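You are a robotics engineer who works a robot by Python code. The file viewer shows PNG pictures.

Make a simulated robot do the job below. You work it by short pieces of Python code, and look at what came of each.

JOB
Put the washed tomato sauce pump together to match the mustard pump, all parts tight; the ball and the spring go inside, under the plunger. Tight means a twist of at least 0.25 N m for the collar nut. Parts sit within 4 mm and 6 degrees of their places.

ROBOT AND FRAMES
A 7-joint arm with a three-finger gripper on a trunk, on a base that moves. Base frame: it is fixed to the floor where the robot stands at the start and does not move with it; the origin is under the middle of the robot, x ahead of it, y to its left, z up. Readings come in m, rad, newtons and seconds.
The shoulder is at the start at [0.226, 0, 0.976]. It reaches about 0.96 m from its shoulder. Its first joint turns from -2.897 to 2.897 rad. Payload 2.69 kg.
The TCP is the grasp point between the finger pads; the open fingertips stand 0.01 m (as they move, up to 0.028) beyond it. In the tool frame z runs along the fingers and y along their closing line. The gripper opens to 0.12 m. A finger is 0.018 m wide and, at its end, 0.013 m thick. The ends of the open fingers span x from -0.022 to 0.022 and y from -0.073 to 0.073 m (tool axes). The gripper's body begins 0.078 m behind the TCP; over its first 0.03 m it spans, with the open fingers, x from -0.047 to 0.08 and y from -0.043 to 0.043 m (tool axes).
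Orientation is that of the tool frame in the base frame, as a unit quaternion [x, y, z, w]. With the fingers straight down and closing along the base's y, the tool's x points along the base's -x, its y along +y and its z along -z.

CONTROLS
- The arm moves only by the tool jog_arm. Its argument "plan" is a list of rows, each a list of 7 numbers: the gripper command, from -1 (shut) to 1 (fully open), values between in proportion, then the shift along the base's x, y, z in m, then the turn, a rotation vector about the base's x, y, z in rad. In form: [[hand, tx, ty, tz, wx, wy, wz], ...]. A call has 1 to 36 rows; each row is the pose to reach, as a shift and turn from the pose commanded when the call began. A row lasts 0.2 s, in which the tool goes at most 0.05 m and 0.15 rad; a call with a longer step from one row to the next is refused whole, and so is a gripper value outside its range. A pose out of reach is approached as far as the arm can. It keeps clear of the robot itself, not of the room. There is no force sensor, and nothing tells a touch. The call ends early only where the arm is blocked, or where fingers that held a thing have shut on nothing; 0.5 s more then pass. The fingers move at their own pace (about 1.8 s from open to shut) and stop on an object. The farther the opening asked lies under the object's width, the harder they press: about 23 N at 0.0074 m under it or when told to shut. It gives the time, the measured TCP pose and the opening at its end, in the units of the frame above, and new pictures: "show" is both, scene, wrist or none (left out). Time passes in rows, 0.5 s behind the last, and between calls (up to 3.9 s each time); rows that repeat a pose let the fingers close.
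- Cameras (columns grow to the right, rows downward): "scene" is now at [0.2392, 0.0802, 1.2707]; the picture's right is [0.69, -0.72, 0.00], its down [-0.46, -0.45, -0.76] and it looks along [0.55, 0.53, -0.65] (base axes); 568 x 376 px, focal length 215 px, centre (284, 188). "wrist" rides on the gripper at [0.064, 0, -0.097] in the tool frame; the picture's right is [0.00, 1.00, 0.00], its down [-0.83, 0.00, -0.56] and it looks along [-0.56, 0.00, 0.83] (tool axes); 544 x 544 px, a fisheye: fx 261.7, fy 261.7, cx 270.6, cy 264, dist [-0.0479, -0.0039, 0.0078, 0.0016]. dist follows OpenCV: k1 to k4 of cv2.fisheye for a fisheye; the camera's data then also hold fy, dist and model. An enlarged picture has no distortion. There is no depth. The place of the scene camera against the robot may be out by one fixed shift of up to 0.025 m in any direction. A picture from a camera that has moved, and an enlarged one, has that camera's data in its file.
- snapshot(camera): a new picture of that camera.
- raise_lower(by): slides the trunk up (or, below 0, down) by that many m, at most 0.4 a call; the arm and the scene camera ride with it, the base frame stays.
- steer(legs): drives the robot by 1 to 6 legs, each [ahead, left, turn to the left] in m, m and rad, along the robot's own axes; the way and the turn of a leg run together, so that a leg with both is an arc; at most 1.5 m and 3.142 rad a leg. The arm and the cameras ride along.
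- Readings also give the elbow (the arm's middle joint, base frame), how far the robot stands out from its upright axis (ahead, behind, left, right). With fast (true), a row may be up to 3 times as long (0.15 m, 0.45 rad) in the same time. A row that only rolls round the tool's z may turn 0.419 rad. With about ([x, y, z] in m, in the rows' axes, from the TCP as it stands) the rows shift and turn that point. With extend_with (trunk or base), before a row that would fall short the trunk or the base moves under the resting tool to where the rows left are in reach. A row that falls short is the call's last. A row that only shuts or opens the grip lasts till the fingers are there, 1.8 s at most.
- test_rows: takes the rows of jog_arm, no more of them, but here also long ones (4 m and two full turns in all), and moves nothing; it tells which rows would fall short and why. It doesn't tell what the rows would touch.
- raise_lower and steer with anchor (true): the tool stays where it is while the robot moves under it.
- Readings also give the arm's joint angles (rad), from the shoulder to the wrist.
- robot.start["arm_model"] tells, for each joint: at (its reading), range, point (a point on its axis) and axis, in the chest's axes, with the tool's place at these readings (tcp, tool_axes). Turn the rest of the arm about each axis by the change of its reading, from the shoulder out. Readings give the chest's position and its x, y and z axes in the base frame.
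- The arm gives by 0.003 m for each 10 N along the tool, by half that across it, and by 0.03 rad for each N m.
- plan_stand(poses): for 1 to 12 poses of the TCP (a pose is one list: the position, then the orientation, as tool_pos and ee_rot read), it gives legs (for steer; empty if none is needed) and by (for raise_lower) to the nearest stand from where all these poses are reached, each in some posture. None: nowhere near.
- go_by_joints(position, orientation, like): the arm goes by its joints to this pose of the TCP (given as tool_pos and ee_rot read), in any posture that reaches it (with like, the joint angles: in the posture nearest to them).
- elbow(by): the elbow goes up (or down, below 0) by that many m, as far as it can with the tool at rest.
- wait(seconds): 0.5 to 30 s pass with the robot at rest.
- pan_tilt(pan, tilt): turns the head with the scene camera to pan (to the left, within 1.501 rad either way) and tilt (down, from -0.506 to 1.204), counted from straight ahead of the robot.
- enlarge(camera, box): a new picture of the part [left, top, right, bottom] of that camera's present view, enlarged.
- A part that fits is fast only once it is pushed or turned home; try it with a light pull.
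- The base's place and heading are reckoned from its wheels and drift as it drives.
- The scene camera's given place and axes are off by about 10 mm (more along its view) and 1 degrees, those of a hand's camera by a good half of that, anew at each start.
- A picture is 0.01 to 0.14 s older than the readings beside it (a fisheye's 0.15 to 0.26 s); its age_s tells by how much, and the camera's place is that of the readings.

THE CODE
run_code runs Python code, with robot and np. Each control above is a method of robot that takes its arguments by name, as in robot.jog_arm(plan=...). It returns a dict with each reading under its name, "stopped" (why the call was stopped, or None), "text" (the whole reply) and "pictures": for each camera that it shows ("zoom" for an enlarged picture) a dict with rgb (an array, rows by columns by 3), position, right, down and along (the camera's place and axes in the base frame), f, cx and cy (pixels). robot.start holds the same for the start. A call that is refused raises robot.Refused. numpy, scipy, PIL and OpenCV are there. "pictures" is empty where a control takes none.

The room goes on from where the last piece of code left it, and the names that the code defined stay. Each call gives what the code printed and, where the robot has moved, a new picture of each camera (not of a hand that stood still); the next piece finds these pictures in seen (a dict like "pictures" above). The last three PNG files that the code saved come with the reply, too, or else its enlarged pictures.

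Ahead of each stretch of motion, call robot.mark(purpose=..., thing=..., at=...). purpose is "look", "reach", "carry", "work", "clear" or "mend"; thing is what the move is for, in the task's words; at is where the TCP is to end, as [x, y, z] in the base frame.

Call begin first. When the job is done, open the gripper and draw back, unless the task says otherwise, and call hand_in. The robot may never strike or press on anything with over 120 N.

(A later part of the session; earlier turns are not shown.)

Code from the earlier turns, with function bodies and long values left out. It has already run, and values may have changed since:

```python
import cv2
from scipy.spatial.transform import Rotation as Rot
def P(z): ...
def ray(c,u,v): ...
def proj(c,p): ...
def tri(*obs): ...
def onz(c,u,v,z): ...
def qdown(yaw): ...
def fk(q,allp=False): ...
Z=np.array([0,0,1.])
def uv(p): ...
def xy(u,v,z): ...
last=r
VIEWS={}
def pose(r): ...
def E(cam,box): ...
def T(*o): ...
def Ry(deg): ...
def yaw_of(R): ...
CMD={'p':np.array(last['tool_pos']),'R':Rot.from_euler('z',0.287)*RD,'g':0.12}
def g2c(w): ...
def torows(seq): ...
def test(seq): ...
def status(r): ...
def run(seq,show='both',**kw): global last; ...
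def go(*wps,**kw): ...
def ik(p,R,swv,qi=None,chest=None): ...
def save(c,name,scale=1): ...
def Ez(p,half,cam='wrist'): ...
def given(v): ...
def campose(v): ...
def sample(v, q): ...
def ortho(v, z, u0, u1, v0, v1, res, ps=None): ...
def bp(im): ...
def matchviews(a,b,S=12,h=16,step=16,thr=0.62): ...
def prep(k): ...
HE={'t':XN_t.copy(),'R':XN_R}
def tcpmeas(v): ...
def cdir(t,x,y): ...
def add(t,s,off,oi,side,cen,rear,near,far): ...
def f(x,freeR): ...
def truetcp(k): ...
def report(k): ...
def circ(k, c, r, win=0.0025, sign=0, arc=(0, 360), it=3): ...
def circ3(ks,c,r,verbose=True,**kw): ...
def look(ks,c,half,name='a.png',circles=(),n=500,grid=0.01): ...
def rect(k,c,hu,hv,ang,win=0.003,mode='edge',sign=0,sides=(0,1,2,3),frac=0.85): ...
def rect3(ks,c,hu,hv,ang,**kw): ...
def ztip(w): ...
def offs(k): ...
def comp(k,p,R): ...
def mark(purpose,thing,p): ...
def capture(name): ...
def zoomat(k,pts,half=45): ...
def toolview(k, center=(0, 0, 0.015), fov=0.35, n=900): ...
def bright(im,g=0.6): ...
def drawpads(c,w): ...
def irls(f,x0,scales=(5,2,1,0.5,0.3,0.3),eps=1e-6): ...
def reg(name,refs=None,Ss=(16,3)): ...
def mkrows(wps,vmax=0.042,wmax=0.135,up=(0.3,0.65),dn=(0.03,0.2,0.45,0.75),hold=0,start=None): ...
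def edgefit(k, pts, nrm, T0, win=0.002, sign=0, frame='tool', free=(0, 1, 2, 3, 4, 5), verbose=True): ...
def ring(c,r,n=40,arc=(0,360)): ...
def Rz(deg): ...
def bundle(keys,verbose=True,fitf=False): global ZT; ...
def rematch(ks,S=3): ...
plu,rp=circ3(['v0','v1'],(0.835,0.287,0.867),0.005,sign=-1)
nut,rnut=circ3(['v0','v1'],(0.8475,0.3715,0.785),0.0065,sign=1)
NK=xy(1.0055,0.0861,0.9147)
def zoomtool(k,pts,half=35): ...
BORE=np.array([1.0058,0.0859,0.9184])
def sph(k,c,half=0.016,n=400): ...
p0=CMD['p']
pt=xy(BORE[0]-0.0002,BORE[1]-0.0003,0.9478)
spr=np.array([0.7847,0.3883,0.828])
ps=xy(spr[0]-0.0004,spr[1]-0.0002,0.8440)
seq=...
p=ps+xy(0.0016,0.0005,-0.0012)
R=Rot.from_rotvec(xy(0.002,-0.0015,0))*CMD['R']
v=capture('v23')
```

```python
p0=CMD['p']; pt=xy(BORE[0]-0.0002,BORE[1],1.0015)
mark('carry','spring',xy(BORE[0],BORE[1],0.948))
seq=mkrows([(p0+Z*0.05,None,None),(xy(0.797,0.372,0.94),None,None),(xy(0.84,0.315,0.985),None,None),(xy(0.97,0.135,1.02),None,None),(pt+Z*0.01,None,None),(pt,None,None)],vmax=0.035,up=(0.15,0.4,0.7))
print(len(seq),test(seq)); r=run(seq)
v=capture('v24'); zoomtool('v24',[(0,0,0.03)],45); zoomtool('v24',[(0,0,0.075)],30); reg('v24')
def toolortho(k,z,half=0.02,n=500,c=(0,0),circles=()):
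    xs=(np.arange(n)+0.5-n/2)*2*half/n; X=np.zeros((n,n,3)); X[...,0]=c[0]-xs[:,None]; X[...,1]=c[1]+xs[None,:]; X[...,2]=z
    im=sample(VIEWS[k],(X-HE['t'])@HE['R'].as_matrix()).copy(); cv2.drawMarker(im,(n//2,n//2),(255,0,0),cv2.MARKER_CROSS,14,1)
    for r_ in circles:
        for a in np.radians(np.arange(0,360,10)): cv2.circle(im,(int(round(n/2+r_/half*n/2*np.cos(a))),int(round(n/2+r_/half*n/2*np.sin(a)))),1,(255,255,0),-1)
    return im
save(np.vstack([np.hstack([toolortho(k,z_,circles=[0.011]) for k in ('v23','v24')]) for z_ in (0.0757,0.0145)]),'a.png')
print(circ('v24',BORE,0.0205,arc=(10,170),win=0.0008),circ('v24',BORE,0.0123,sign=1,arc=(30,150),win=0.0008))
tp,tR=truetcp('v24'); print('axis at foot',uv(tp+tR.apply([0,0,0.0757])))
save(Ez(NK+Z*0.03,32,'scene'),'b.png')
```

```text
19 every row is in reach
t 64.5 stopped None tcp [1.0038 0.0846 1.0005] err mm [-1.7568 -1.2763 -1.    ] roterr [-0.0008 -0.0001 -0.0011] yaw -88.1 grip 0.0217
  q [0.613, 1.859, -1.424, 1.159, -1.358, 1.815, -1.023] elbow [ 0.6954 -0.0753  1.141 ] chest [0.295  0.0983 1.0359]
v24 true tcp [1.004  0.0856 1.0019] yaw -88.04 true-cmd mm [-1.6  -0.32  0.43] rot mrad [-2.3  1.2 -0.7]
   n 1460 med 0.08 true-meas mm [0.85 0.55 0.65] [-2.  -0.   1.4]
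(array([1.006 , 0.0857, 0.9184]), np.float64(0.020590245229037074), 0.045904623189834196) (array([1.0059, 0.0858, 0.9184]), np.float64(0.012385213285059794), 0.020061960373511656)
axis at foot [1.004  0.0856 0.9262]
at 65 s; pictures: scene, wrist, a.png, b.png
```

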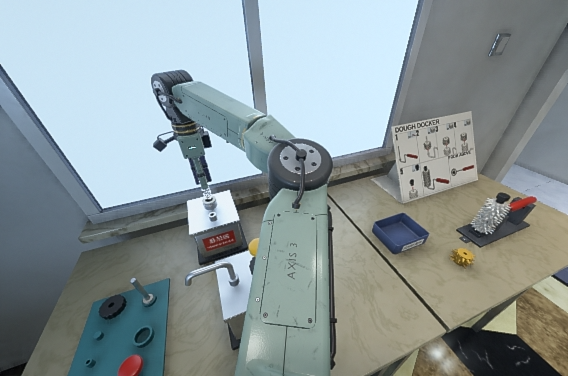

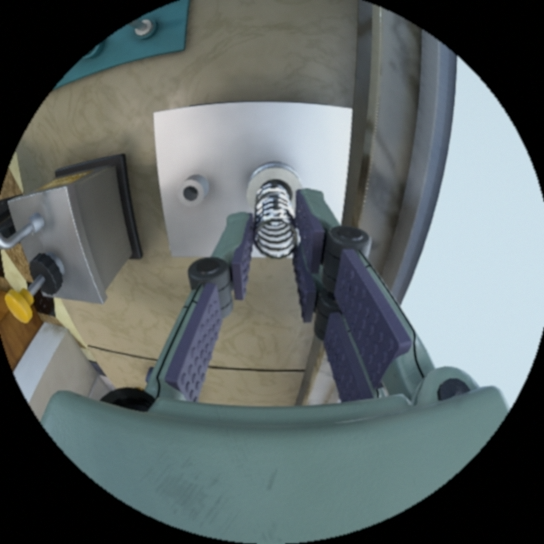

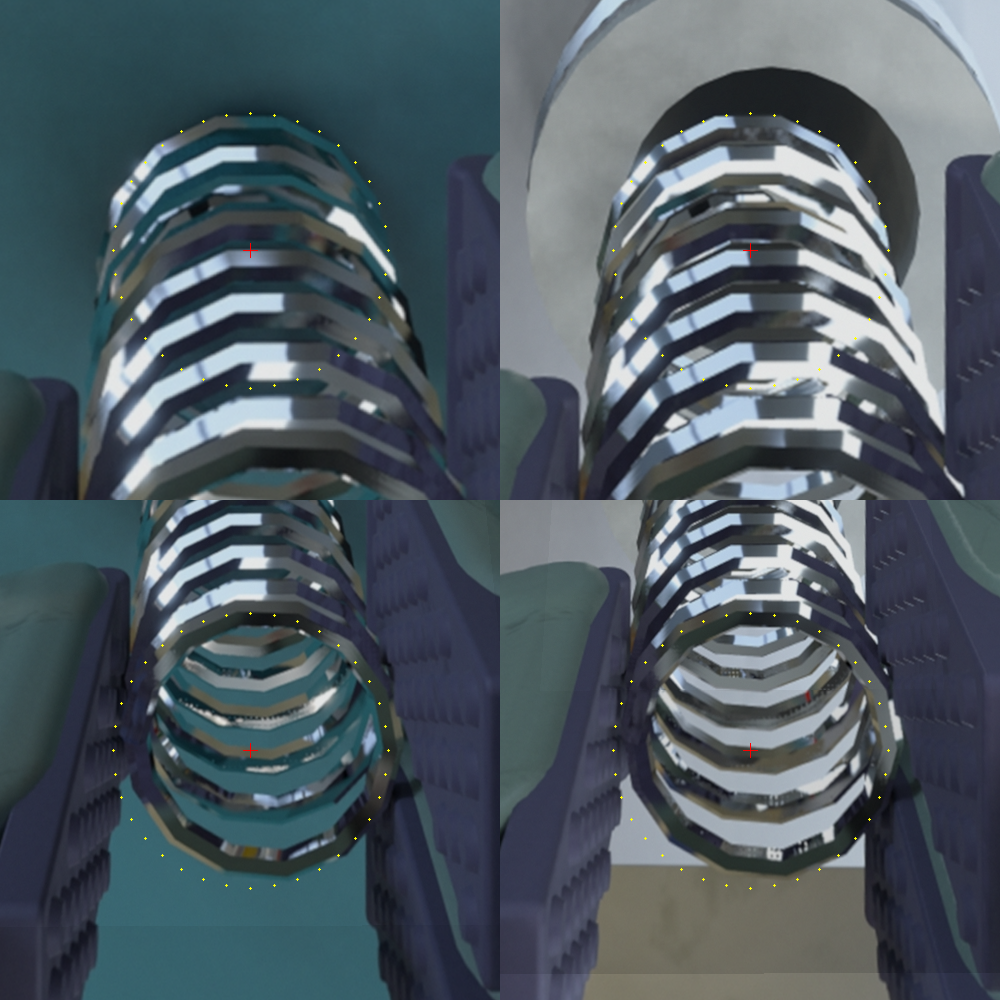

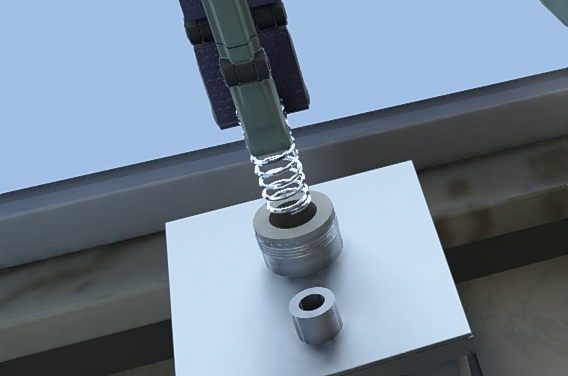

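```python
p=CMD['p']+xy(0.0001,0.0001,0); R=Rot.from_rotvec(xy(0.002,-0.028,0))*CMD['R']
r=go((p-Z*0.002,R,None),(p-Z*0.014,R,None),vmax=0.007,wmax=0.06,dn=(0.1,0.5))
v=capture('v25'); zoomtool('v25',[(0,0,0.03)],45); zoomtool('v25',[(0,0,0.075)],30); reg('v25')
save(np.hstack([toolortho('v25',z_,circles=[0.011]) for z_ in (0.07,0.0145)]),'a.png')
save(Ez(NK+Z*0.03,32,'scene'),'b.png')
```

```text
t 65.7 stopped None tcp [1.0058 0.086  0.987 ] err mm [ 0.1377 -0.0045 -0.5   ] roterr [-0.0002  0.0047  0.0005] yaw -88.0 grip 0.0217
  q [0.641, 1.838, -1.428, 1.216, -1.375, 1.772, -1.0] elbow [ 0.6892 -0.0879  1.1354] chest [0.2952 0.0984 1.0359]
v25 true tcp [1.0042 0.0859 0.9886] yaw -88.03 true-cmd mm [-1.47 -0.08  1.12] rot mrad [-1.1  3.6 -0.5]
   n 1355 med 0.09 true-meas mm [-0.45 -0.35  1.29] [-1.6 -0.5 -0.3]
at 66 s; pictures: scene, wrist, a.png, b.png
```

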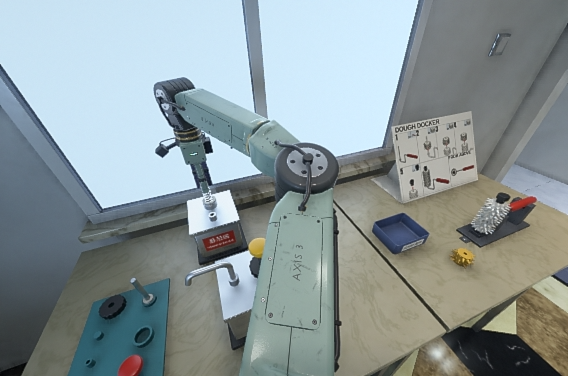

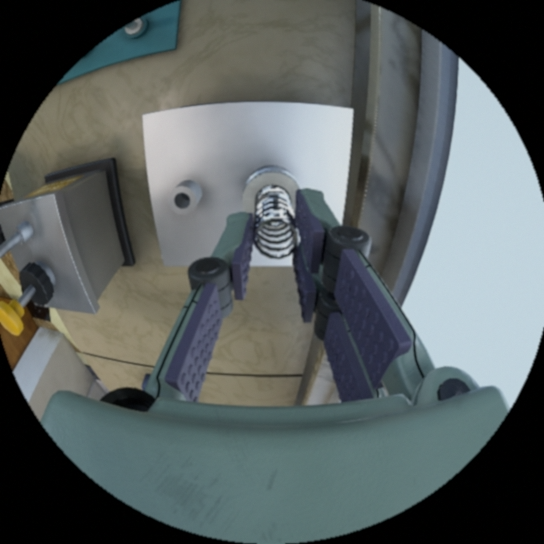

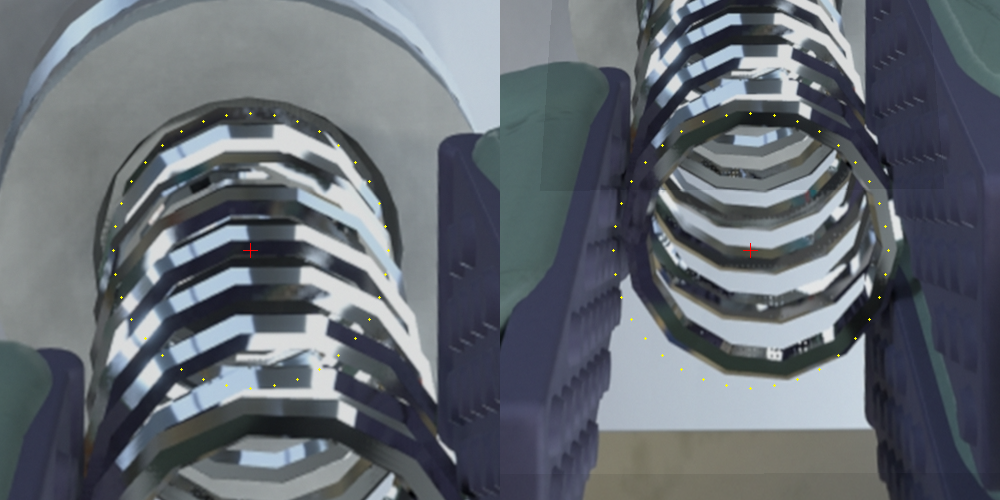

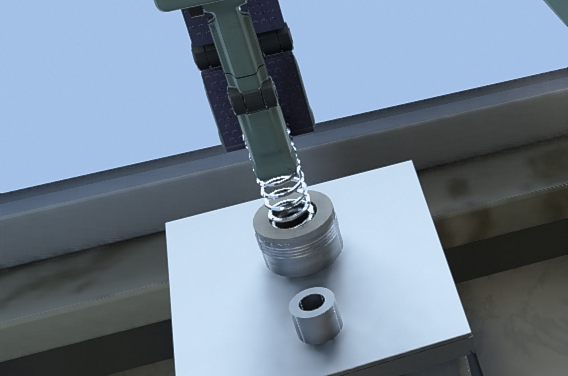

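```python
p=CMD['p']+xy(0.0002,0,0); p[2]=0.9485; R=CMD['R']
r=run(mkrows([(p,R,None)],vmax=0.016,dn=(0.15,0.6))+[(p,R,0.031)])
v=capture('v26'); zoomtool('v26',[(0,0,0.03)],45); reg('v26')
save(np.hstack([bright(toolview('v26',(0,0,0.03),fov=0.25,n=544)['rgb']),v['w']['rgb']]),'a.png')
print(circ('v26',BORE,0.0123,sign=1))
plu,rp=circ3(['v1','v13','v14'],plu,0.005,sign=-1)
pis=circ3(['v0','v1','v13'],(0.8345,0.2875,0.7805),0.0118,sign=-1,arc=(40,300),win=0.001)
```

```text
t 67.2 stopped None tcp [1.0053 0.0863 0.9471] err mm [-0.606   0.2684 -1.4   ] roterr [-0.0002  0.0047  0.0005] yaw -88.0 grip 0.0311
  q [0.658, 1.787, -1.459, 1.269, -1.407, 1.716, -0.981] elbow [ 0.6922 -0.0961  1.1141] chest [0.2949 0.0983 1.036 ]
v26 true tcp [1.0052 0.0863 0.9487] yaw -88.02 true-cmd mm [-0.71  0.34  0.22] rot mrad [-0.8  2.9 -0.3]
   n 1257 med 0.08 true-meas mm [0.57 0.06 1.11] [-0.9 -0.8  1.1]
(array([1.0059, 0.0863, 0.9184]), np.float64(0.01233672772803814), 0.03674743581340463)
c [0.8344 0.2875 0.8671] D 10.05 res [ 0.09 -0.03  0.03 -0.05  0.03 -0.02 -0.04 -0.   -0.01] fit [0.02, 0.02, 0.02]
c [0.8343 0.2876 0.7812] D 23.53 res [-0.04 -0.05  0.08  0.06  0.02 -0.02 -0.03  0.03 -0.06] fit [0.14, 0.06, 0.04]
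at 67 s; pictures: scene, wrist, a.png
```

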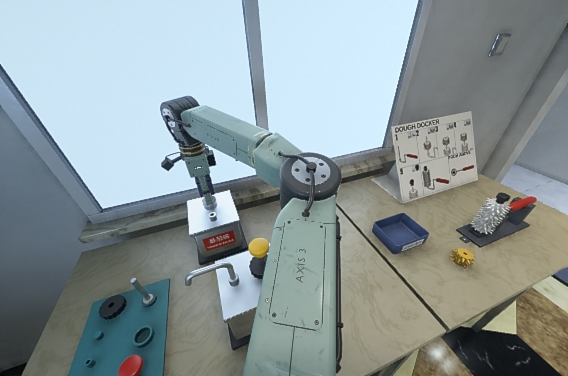

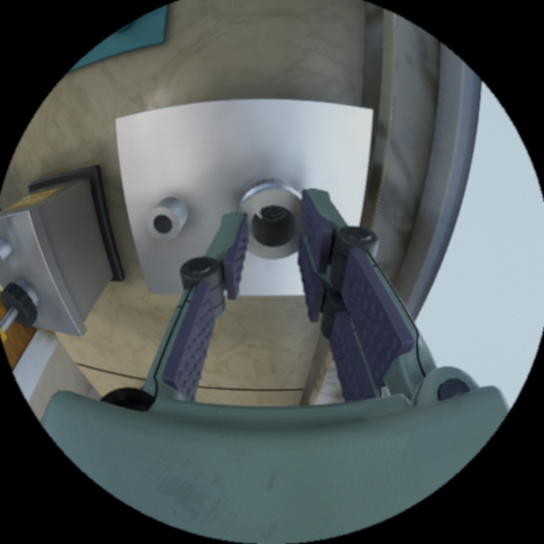

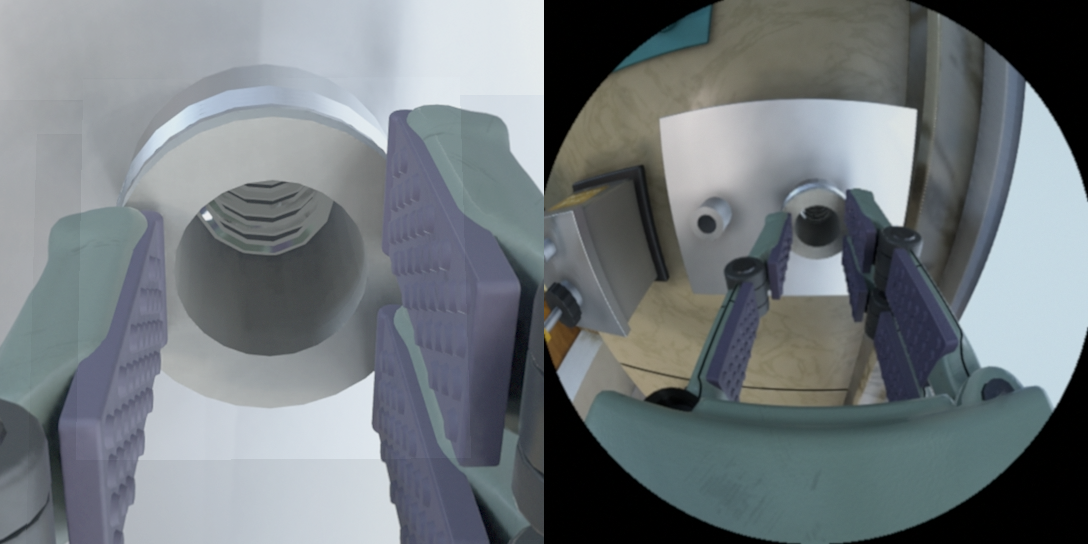

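```python
v=capture('v26b'); v['pose']=VIEWS['v26']['pose']; zoomtool('v26b',[(0,0,0.03)],45)
save(np.hstack([bright(toolview(k,(0,0,0.03),fov=0.15,n=500)['rgb']) for k in ('v26','v26b')]),'a.png')
def side(k,c,half=(0.035,0.055),n=8000,marks=()):
    # view on a vertical plane through c facing the camera; rows = z (down), columns sideways
    p,R=campose(VIEWS[k]); C=xy(*c); d=C-p; d[2]=0; d/=np.linalg.norm(d); rt=np.cross(d,Z)
    xs=np.arange(-half[0],half[0],1/n); zs=np.arange(half[1],-half[1],-1/n)
    im=bright(sample(VIEWS[k],(C+xs[None,:,None]*rt+zs[:,None,None]*Z-p)@R.as_matrix()),0.8).copy()
    for z_ in np.arange(np.ceil((c[2]-half[1])*100)/100,c[2]+half[1],0.01):
        y=int((c[2]+half[1]-z_)*n); cv2.line(im,(0,y),(20,y),(255,0,0),1); cv2.putText(im,'%.2f'%z_,(22,y+4),0,0.4,(255,0,0),1); cv2.circle(im,(len(xs)//2,y),2,(255,0,0),-1)
    return im
save(np.hstack([side(k,(0.7222,-0.002,0.945),n=6000) for k in ('v0','v1','v2')]),'b.png')
save(np.hstack([side(k,(0.683,0.299,0.78),half=(0.035,0.03),n=6000) for k in ('v19','v23','v18')]),'c.png')
```

```text
at 67 s; pictures: a.png, b.png, c.png
```

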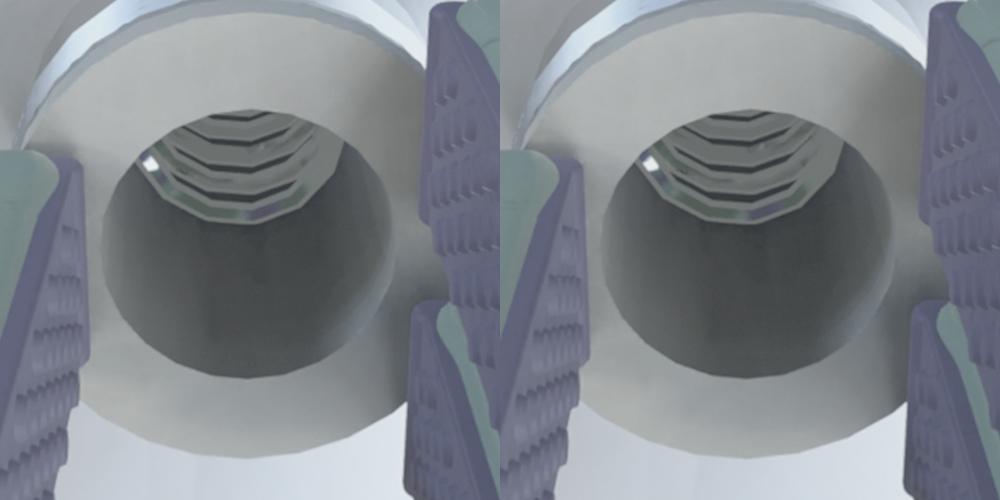

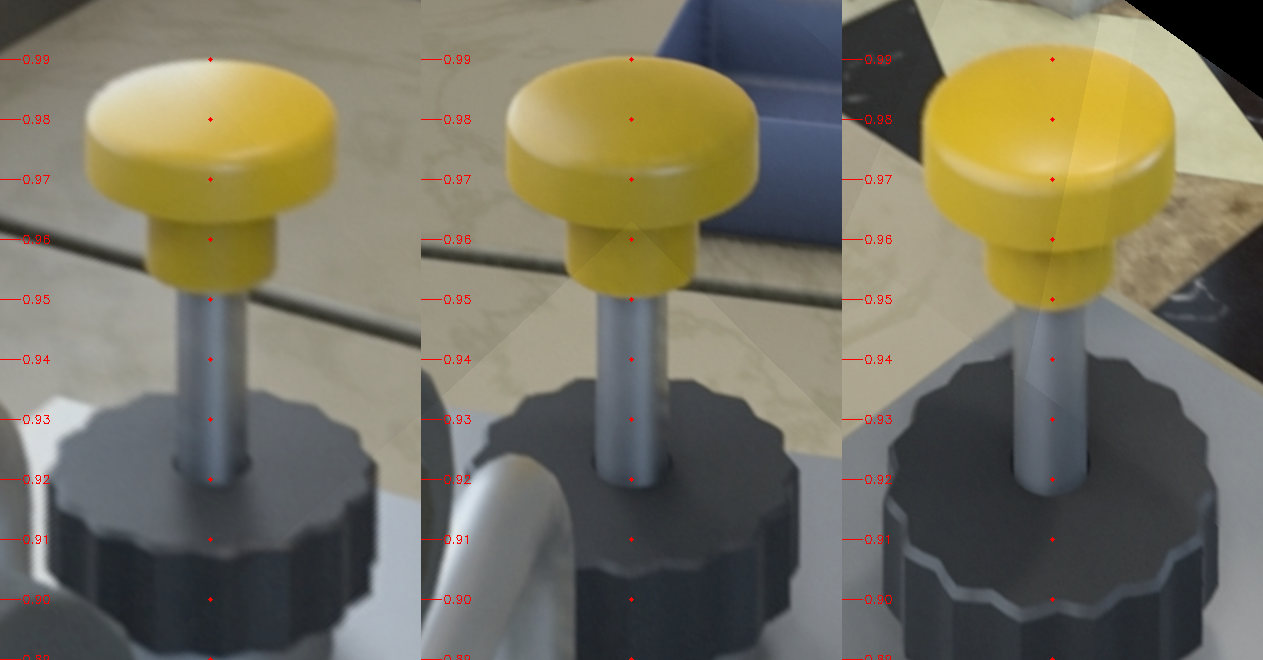

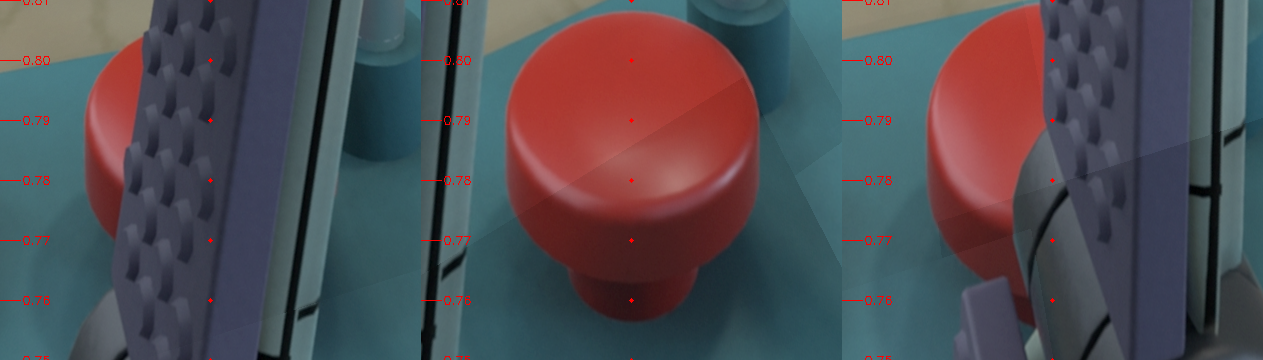

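```python
p=CMD['p']; R=Rot.from_rotvec(xy(0.002,-0.002,0))*Ry(-88)
pp=xy(plu[0]-0.0007+0.0008,plu[1]+0.0002,0.8620)
mark('reach','plunger',pp)
seq=mkrows([(p+Z*0.012,None,None),(xy(0.97,0.13,0.966),R,None),(xy(0.86,0.258,0.945),R,0.028),(pp+Z*0.058,R,0.027),(pp+Z*0.04,R,0.027)])
print(len(seq),test(seq)); r=run(seq)
v=capture('v27'); zoomat('v27',[plu,pis[0],nut],35); reg('v27')
print(circ('v27',plu,rp,sign=-1,win=0.0008))
save(toolview('v27',(0,0,0.05),fov=0.3,n=600),'a.png')
```

```text
11 every row is in reach
t 69.7 stopped None tcp [0.8334 0.2882 0.9021] err mm [-1.1511  0.4547  0.1   ] roterr [-0.0008  0.0004 -0.0011] yaw -88.1 grip 0.0279
  q [0.524, 1.778, -1.463, 1.855, -1.34, 1.613, -0.271] elbow [ 0.7168 -0.0556  1.1149] chest [0.295  0.0983 1.0359]
v27 true tcp [0.8336 0.2888 0.9023] yaw -88.06 true-cmd mm [-0.92  1.11  0.29] rot mrad [-2.6  2.6 -1. ]
   n 655 med 0.10 true-meas mm [ 0.96  0.75 -0.41] [-2.1  1.8  0.8]
(array([0.834 , 0.2875, 0.8671]), np.float64(0.004978467704199886), 0.025700336803426756)
at 70 s; pictures: scene, wrist, a.png
```

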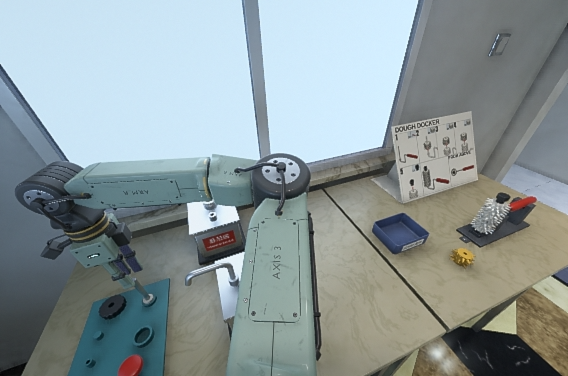

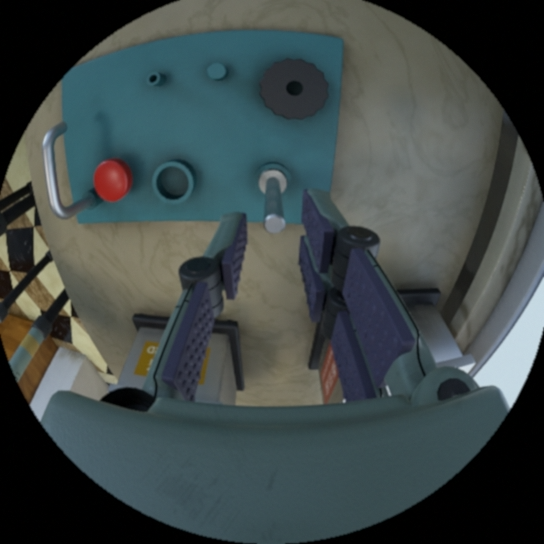

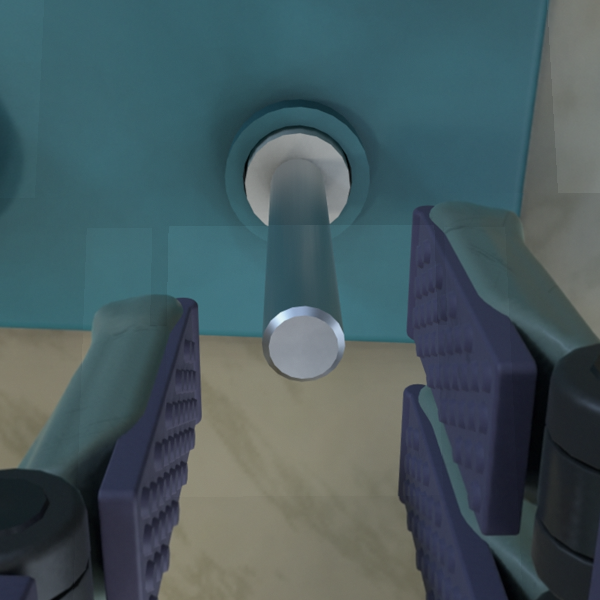

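```python
p=pp+xy(-0.0003,-0.0010,0); R=Rot.from_rotvec(xy(0.001,-0.0005,0))*CMD['R']
r=run(mkrows([(p,R,0.024)],vmax=0.025)+[(p,R,0.0)])
v=capture('v28'); zoomtool('v28',[(0,0,-0.005),(0,0,0.08)],35); reg('v28')
print(circ('v28',plu,rp,sign=-1,win=0.0012),circ('v28',pis[0],pis[1],sign=-1,win=0.001,arc=(0,180)))
save(drawpads(toolview('v28',(0,0,0.03),fov=0.25,n=700),last['grip_width']),'a.png')
```

```text
t 71.6 stopped None tcp [0.8331 0.2866 0.8617] err mm [-1.1329 -0.133  -0.3   ] roterr [-0.0018  0.0009 -0.0011] yaw -88.1 grip 0.0119
  q [0.531, 1.731, -1.529, 1.883, -1.405, 1.56, -0.264] elbow [ 0.7211 -0.0583  1.0942] chest [0.2951 0.0983 1.0359]
v28 true tcp [0.8338 0.2863 0.8616] yaw -88.04 true-cmd mm [-0.46 -0.44 -0.43] rot mrad [-2.9  2.3 -0.7]
   n 585 med 0.10 true-meas mm [ 0.63  0.49 -0.09] [-1.1  0.6  1.4]
(array([0.8343, 0.2875, 0.8671]), np.float64(0.005004059379508571), 0.019838425158139484) (array([0.8339, 0.2876, 0.7812]), np.float64(0.011685478049498592), 0.076073866373815)
at 72 s; pictures: scene, wrist, a.png
```

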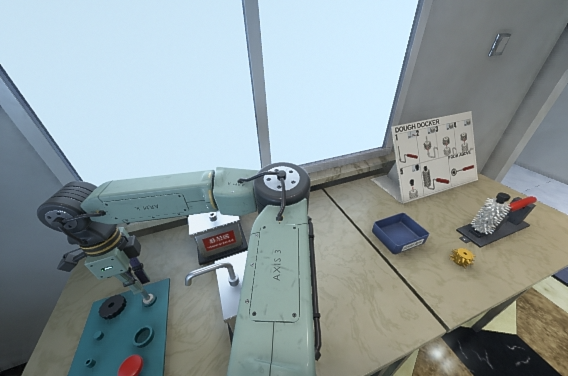

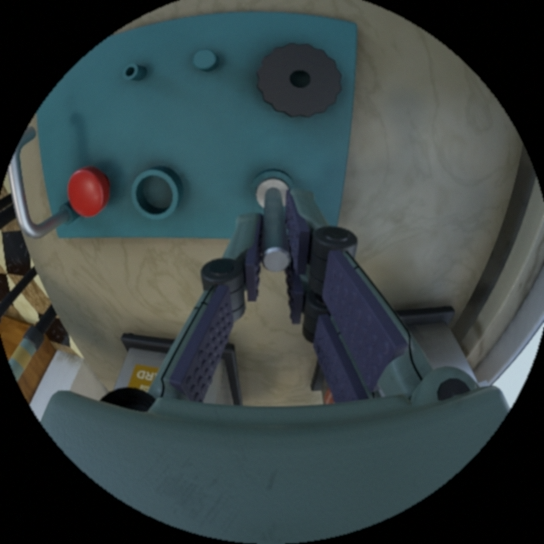

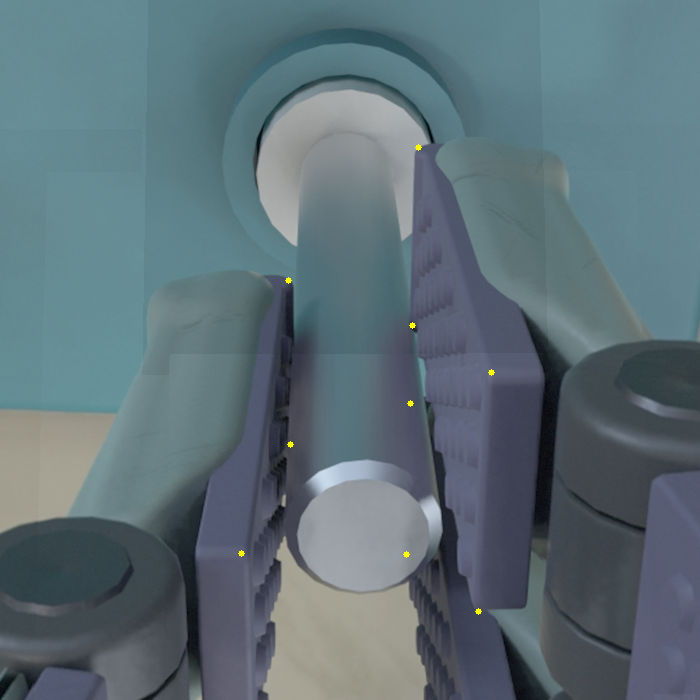

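```python
p0=CMD['p']; pt=xy(BORE[0]+0.0008,BORE[1]-0.0008,1.0215)
mark('carry','plunger',xy(BORE[0],BORE[1],0.985))
seq=mkrows([(p0+Z*0.03,None,None),(p0+Z*0.08+xy(0.008,-0.009,0),None,None),(xy(0.89,0.222,1.015),None,None),(xy(0.975,0.122,1.04),None,None),(pt+Z*0.01,None,None),(pt,None,None)],vmax=0.035,up=(0.15,0.4,0.7))
print(len(seq),test(seq)); r=run(seq)
v=capture('v29'); zoomtool('v29',[(0,0,-0.005),(0,0,0.09)],35); reg('v29')
tp,tR=truetcp('v29'); zt=tp[2]+0.0055
print('rod top',circ('v29',(1.006,0.086,zt),rp,sign=-1,win=0.0015))
print('piston',circ('v29',(1.006,0.086,zt-0.0859),pis[1],win=0.0015,arc=(50,200)))
print('bore',circ('v29',BORE,0.0123,sign=1,arc=(40,140),win=0.0008),circ('v29',BORE,0.0205,arc=(10,170),win=0.0008))
save(toolview('v29',(0,0,0.07),fov=0.2,n=700),'a.png')
save(Ez(NK+Z*0.04,32,'scene'),'b.png')
```

```text
16 every row is in reach
t 75.1 stopped None tcp [1.0069 0.0825 1.0205] err mm [ 0.2618 -2.5615 -1.    ] roterr [-0.0018  0.0009 -0.0011] yaw -88.1 grip 0.0119
  q [0.592, 1.876, -1.4, 1.107, -1.365, 1.854, -1.045] elbow [ 0.6961 -0.0668  1.1504] chest [0.2951 0.0983 1.0359]
v29 true tcp [1.006  0.0844 1.0229] yaw -88.03 true-cmd mm [-0.57 -0.74  1.41] rot mrad [-2.6  2.8 -0.6]
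   n 1460 med 0.09 true-meas mm [-0.33  1.38  1.95] [-1.6  0.7  1.2]
rod top (array([1.0065, 0.0855, 1.0284]), np.float64(0.0050067406212295235), 0.030330080208220995)
piston (array([1.0062, 0.0856, 0.9425]), np.float64(0.011710304769621715), 0.04180499010488555)
bore (array([1.0059, 0.0862, 0.9184]), np.float64(0.012385228832309093), 0.020226823775106213) (array([1.0059, 0.0862, 0.9184]), np.float64(0.020520631485799263), 0.08127460170619799)
at 75 s; pictures: scene, wrist, a.png, b.png
```

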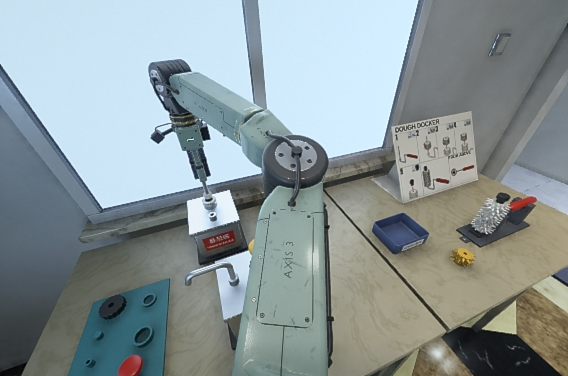

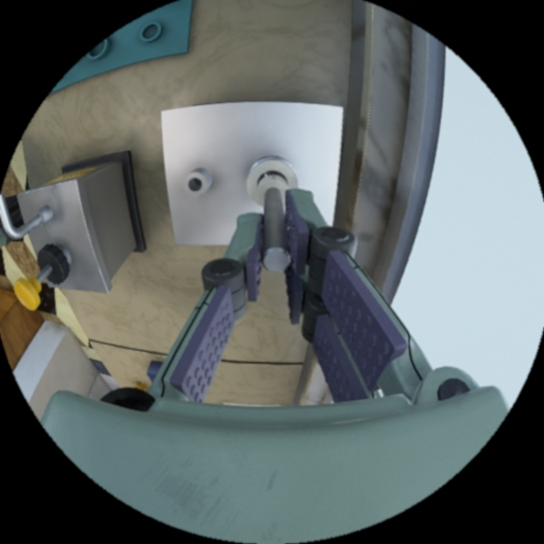

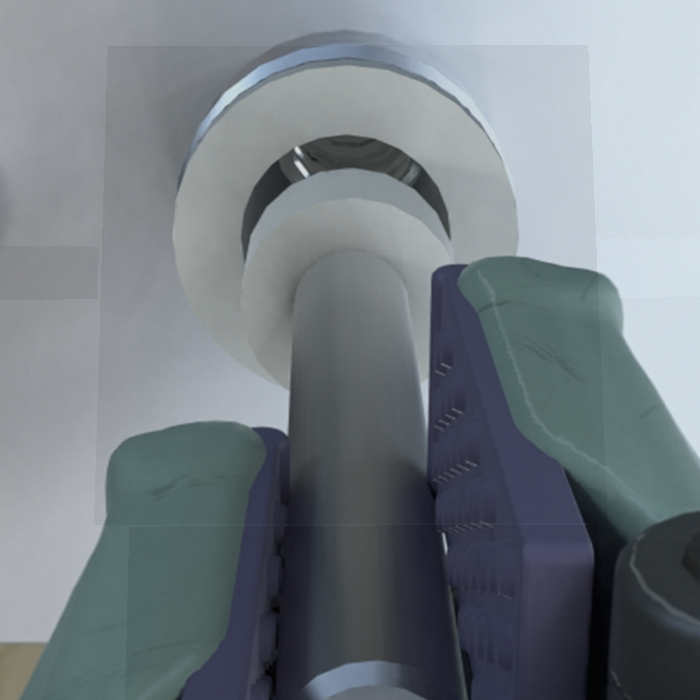

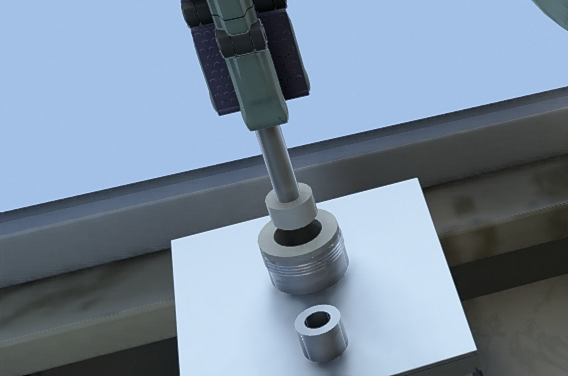

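```python
p=CMD['p']+xy(-0.0003,0.0006,0); R=CMD['R']
r=go((p-Z*0.003,R,None),(p-Z*0.024,R,None),vmax=0.008,dn=(0.1,0.5))
v=capture('v30'); zoomtool('v30',[(0,0,-0.005),(0,0,0.08)],35); reg('v30')
tp,tR=truetcp('v30'); zt=tp[2]+0.0055
print('rod top',circ('v30',(1.006,0.086,zt),rp,sign=-1,win=0.0015))
save(toolview('v30',(0,0,0.07),fov=0.2,n=500),'a.png')
look(['v29'],(1.0059,0.0862,0.889),0.02,'b.png',[0.011,0.009],n=500)
```

```text
t 76.8 stopped None tcp [1.0063 0.0861 0.9967] err mm [-0.0211  0.3684 -0.8   ] roterr [-0.0018  0.0009 -0.0011] yaw -88.1 grip 0.0119
  q [0.609, 1.843, -1.414, 1.157, -1.377, 1.819, -1.023] elbow [ 0.6947 -0.0755  1.1372] chest [0.2951 0.0983 1.0359]
v30 true tcp [1.0057 0.0857 0.9972] yaw -88.05 true-cmd mm [-0.57  0.03 -0.33] rot mrad [-2.9  2.5 -0.9]
   n 1398 med 0.09 true-meas mm [ 0.01 -0.29  0.25] [-1.7  1.4  0.3]
rod top (array([1.0062, 0.0869, 1.0027]), np.float64(0.005007112289304031), 0.02486089228580929)
at 77 s; pictures: scene, wrist, a.png, b.png
```

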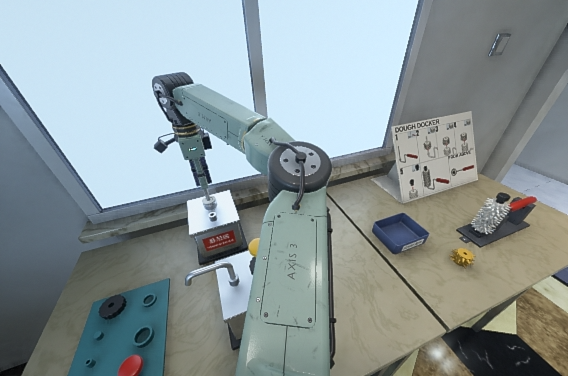

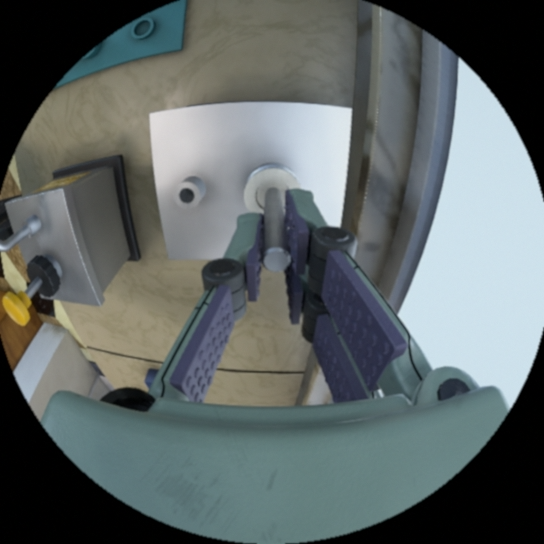

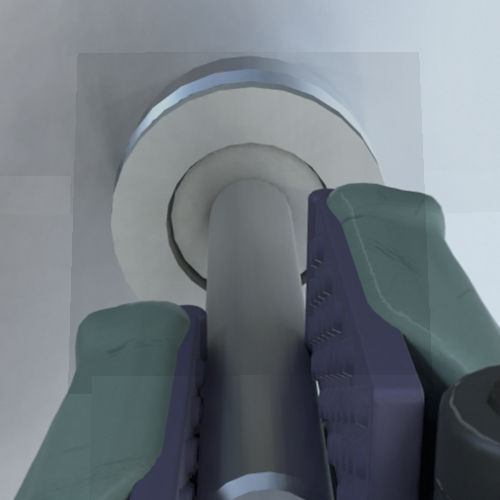

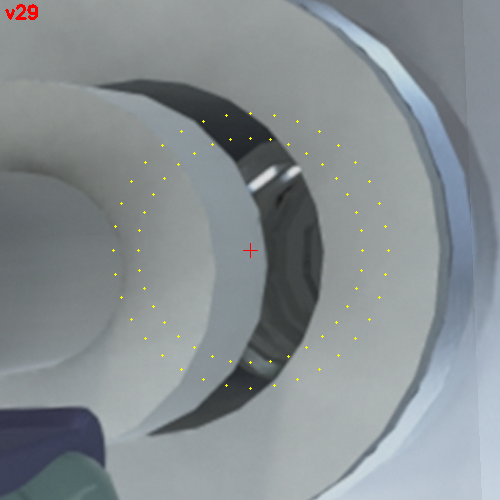

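```python
p=CMD['p']+xy(-0.0002,-0.0005,0); p[2]=0.9645; R=CMD['R']
r=run(mkrows([(p,R,None)],vmax=0.014,dn=(0.15,0.6))+[(p,R,0.028)])
mark('clear','plunger',p+Z*0.048)
r=go((p+Z*0.048,R,0.05),vmax=0.035,dn=(0.05,0.4))
v=capture('v31'); zoomat('v31',[(1.006,0.086,0.97),(1.006,0.086,0.92)],35); reg('v31')
save(toolview('v31',(0,0,0.06),fov=0.2,n=600),'a.png')
for z_ in (0.966,0.970): print('rod top',circ('v31',(1.006,0.086,z_),rp,sign=-1,win=0.002))
print('bore',circ('v31',BORE,0.0123,sign=1,arc=(-20,200),win=0.0008))
sc31=Ez(NK+Z*0.03,32,'scene'); save(sc31,'b.png')
nut,rnut=circ3(['v1','v13','v27','v28'],nut,rnut,sign=1,win=0.001)
look(['v27','v19'],nut,0.035,'c.png',[0.0254,0.0272],n=600)
```

```text
t 78.4 stopped None tcp [1.0051 0.0865 0.9636] err mm [-1.0335  1.3481 -0.9   ] roterr [-0.0014  0.0037 -0.0011] yaw -88.1 grip 0.0276
  q [0.63, 1.799, -1.438, 1.211, -1.398, 1.773, -1.002] elbow [ 0.6951 -0.0882  1.1209] chest [0.2951 0.0984 1.0359]
t 79.7 stopped None tcp [1.0063 0.0846 1.0125] err mm [ 0.2428 -0.6169  0.    ] roterr [-0.0014  0.0037 -0.0011] yaw -88.1 grip 0.0496
  q [0.597, 1.866, -1.407, 1.122, -1.367, 1.84, -1.038] elbow [ 0.6988 -0.0687  1.1413] chest [0.2952 0.0984 1.0359]
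v31 true tcp [1.0057 0.0848 1.0125] yaw -88.10 true-cmd mm [-0.43 -0.43  0.01] rot mrad [-1.1  3.4 -1.7]
   n 1437 med 0.08 true-meas mm [ 0.12  0.23 -0.18] [0.1 0.  0.3]
rod top (array([1.006 , 0.0874, 0.966 ]), np.float64(0.00570783698309767), 0.07856932358926272)
rod top (array([1.006 , 0.0889, 0.97  ]), np.float64(0.005470638477570627), 0.08674278822646489)
bore (array([1.006 , 0.0866, 0.9184]), np.float64(0.012375609691746715), 0.02104771348091991)
c [0.8473 0.3716 0.7859] D 13.26 res [ 0.04  0.01 -0.1  -0.05  0.05  0.02  0.06 -0.06  0.06 -0.05  0.01  0.03] fit [0.06, 0.02, 0.02, 0.02]
at 80 s; pictures: scene, wrist, a.png, b.png, c.png
```

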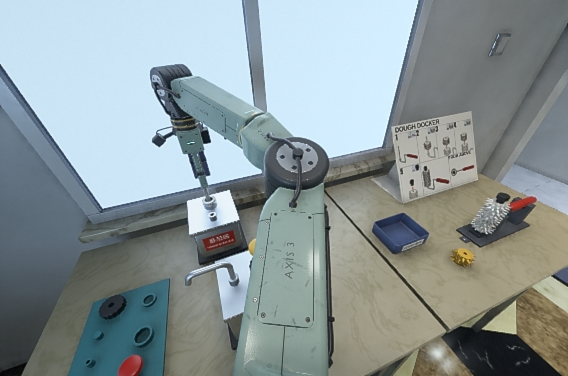

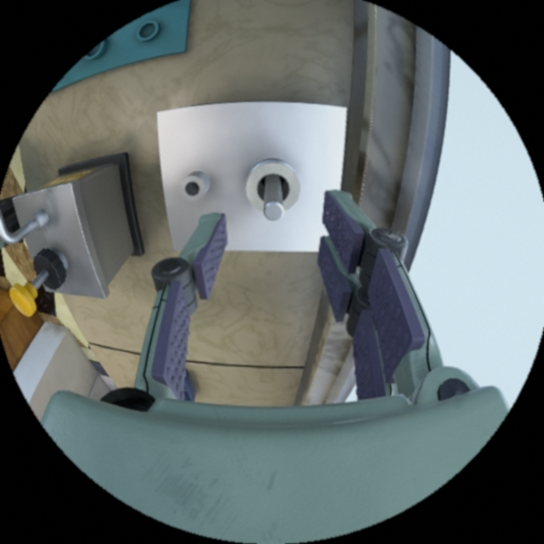

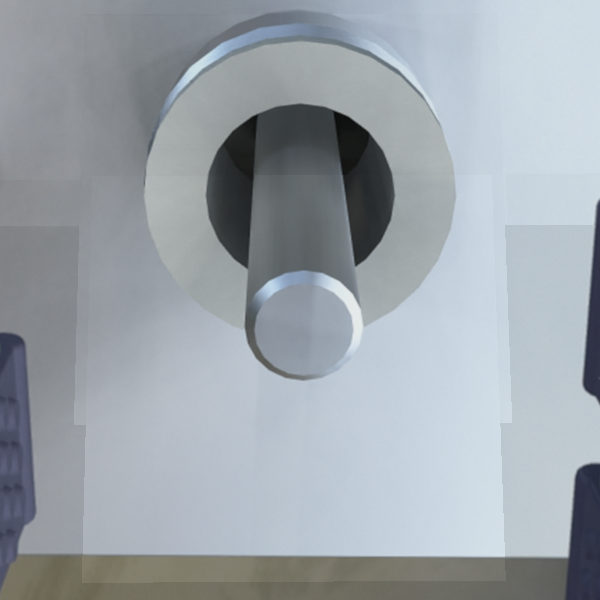

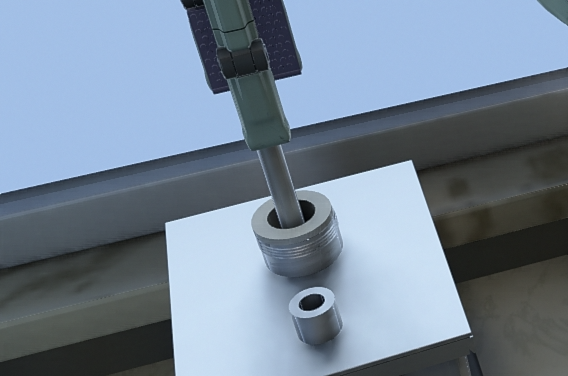

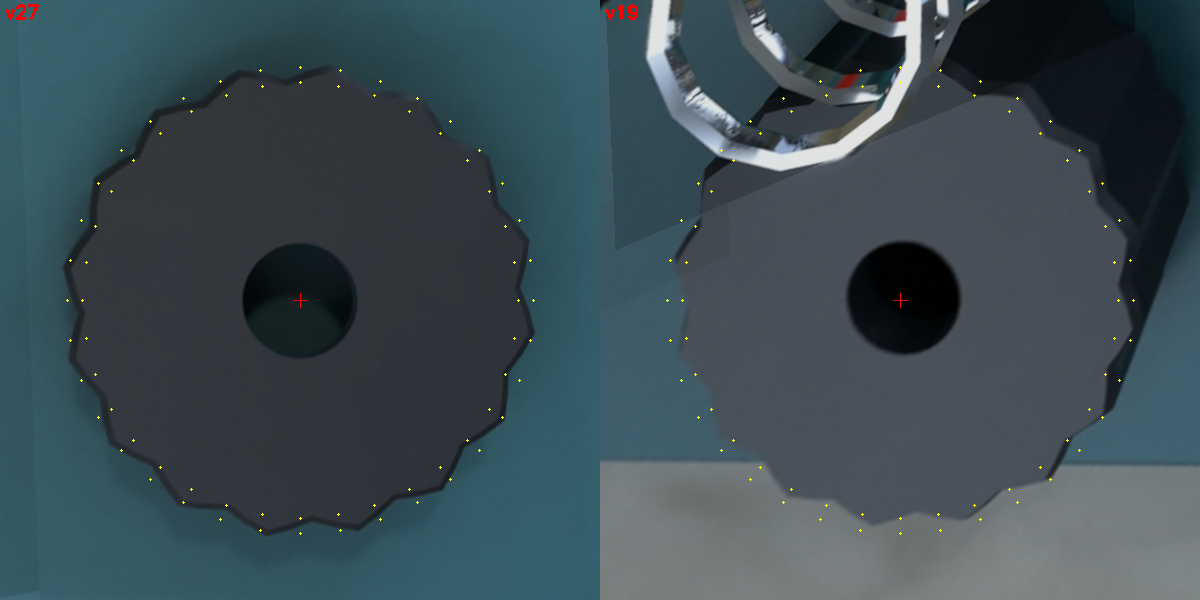

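```python
Rn=Rot.from_rotvec(xy(0.002,-0.002,0))*Ry(-41.75)
pn=xy(nut[0]+0.0005,nut[1],0.7955)
mark('reach','collar nut',pn)
seq=mkrows([(xy(0.975,0.15,1.012),Ry(-80),0.056),(xy(0.87,0.335,0.90),Ry(-48),0.07),(pn+Z*0.045,Rn,0.072),(pn+Z*0.028,Rn,0.072)])
print(len(seq),test(seq)); r=run(seq)
v=capture('v32'); zoomat('v32',[nut],55); reg('v32')
print(circ('v32',nut,rnut,sign=1,win=0.001))
save(bright(toolview('v32',(0,0,0.035),fov=0.4,n=600)['rgb']),'a.png')
```

```text
14 every row is in reach
t 82.7 stopped None tcp [0.8477 0.3704 0.8227] err mm [-0.0365 -1.2149 -0.8   ] roterr [-0.003   0.0003 -0.0006] yaw -41.8 grip 0.0728
  q [0.291, 1.63, -1.564, 1.7, -1.515, 1.571, -1.016] elbow [0.747  0.0206 1.0549] chest [0.295  0.0983 1.0355]
v32 true tcp [0.848  0.3703 0.8257] yaw -41.95 true-cmd mm [ 0.2  -1.36  2.24] rot mrad [-3.6 -2.9 -3.5]
   n 483 med 0.12 true-meas mm [1.69 0.53 2.51] [-1.1 -2.2 -1.8]
(array([0.8472, 0.3719, 0.7859]), np.float64(0.006687014300917594), 0.0015176290919746184)
at 83 s; pictures: scene, wrist, a.png
```

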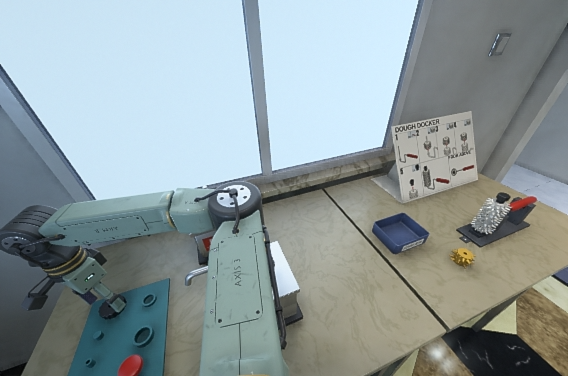

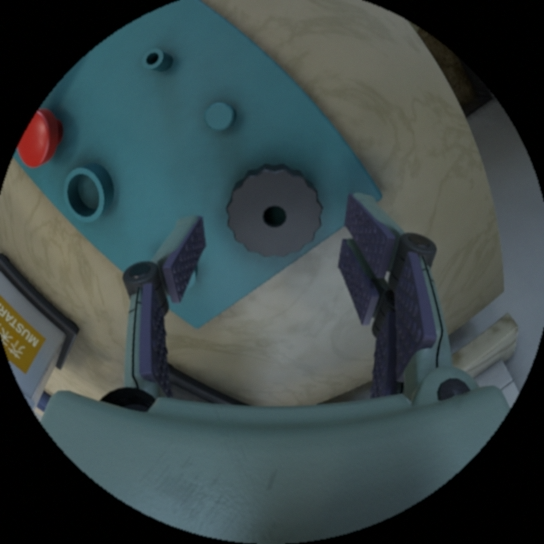

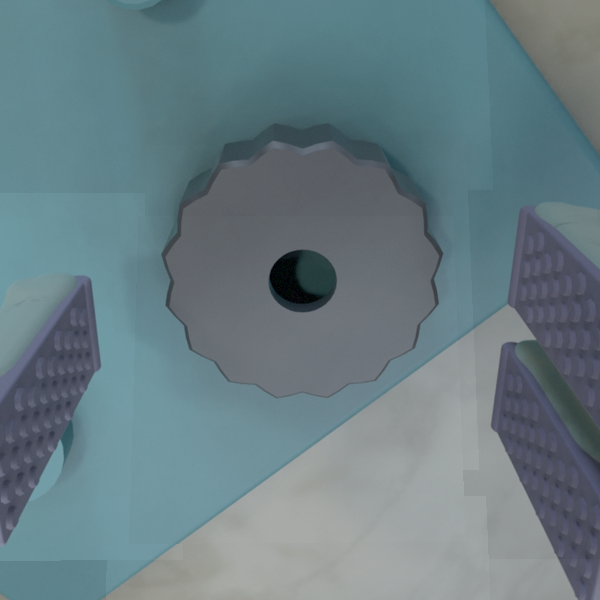

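```python
p=pn+xy(-0.0004,0.0011,-0.0003); R=Rot.from_rotvec(xy(0.001,0.002,0.002))*CMD['R']
r=run(mkrows([(p,R,0.067)],vmax=0.025)+[(p,R,0.0)])
v=capture('v33'); zoomat('v33',[nut],60); reg('v33')
c_,r_,e_=circ('v33',nut,rnut,sign=1,win=0.0015); tp,tR=truetcp('v33'); print(c_,r_,e_,'in tool',tR.inv().apply(xy(*c_)-tp))
save(drawpads(toolview('v33',(0,0,0.015),fov=0.4,n=700),last['grip_width']),'a.png')
```

```text
t 85.0 stopped None tcp [0.8457 0.3719 0.7956] err mm [-1.6929 -0.8414  0.4   ] roterr [-0.003   0.     -0.0046] yaw -41.9 grip 0.0544
  q [0.286, 1.597, -1.602, 1.696, -1.55, 1.536, -1.012] elbow [0.7515 0.026  1.0431] chest [0.2948 0.0983 1.0355]
v33 true tcp [0.8469 0.3727 0.7966] yaw -41.87 true-cmd mm [-0.44 -0.05  1.41] rot mrad [-3.6 -1.1 -4.1]
   n 314 med 0.12 true-meas mm [2.03 0.83 0.04] [-1.5 -1.1  1.2]
[0.8476 0.3726 0.7859] 0.006674859671694917 0.01867335813031737 in tool [-0.0006  0.0004  0.0107]
at 85 s; pictures: scene, wrist, a.png
```

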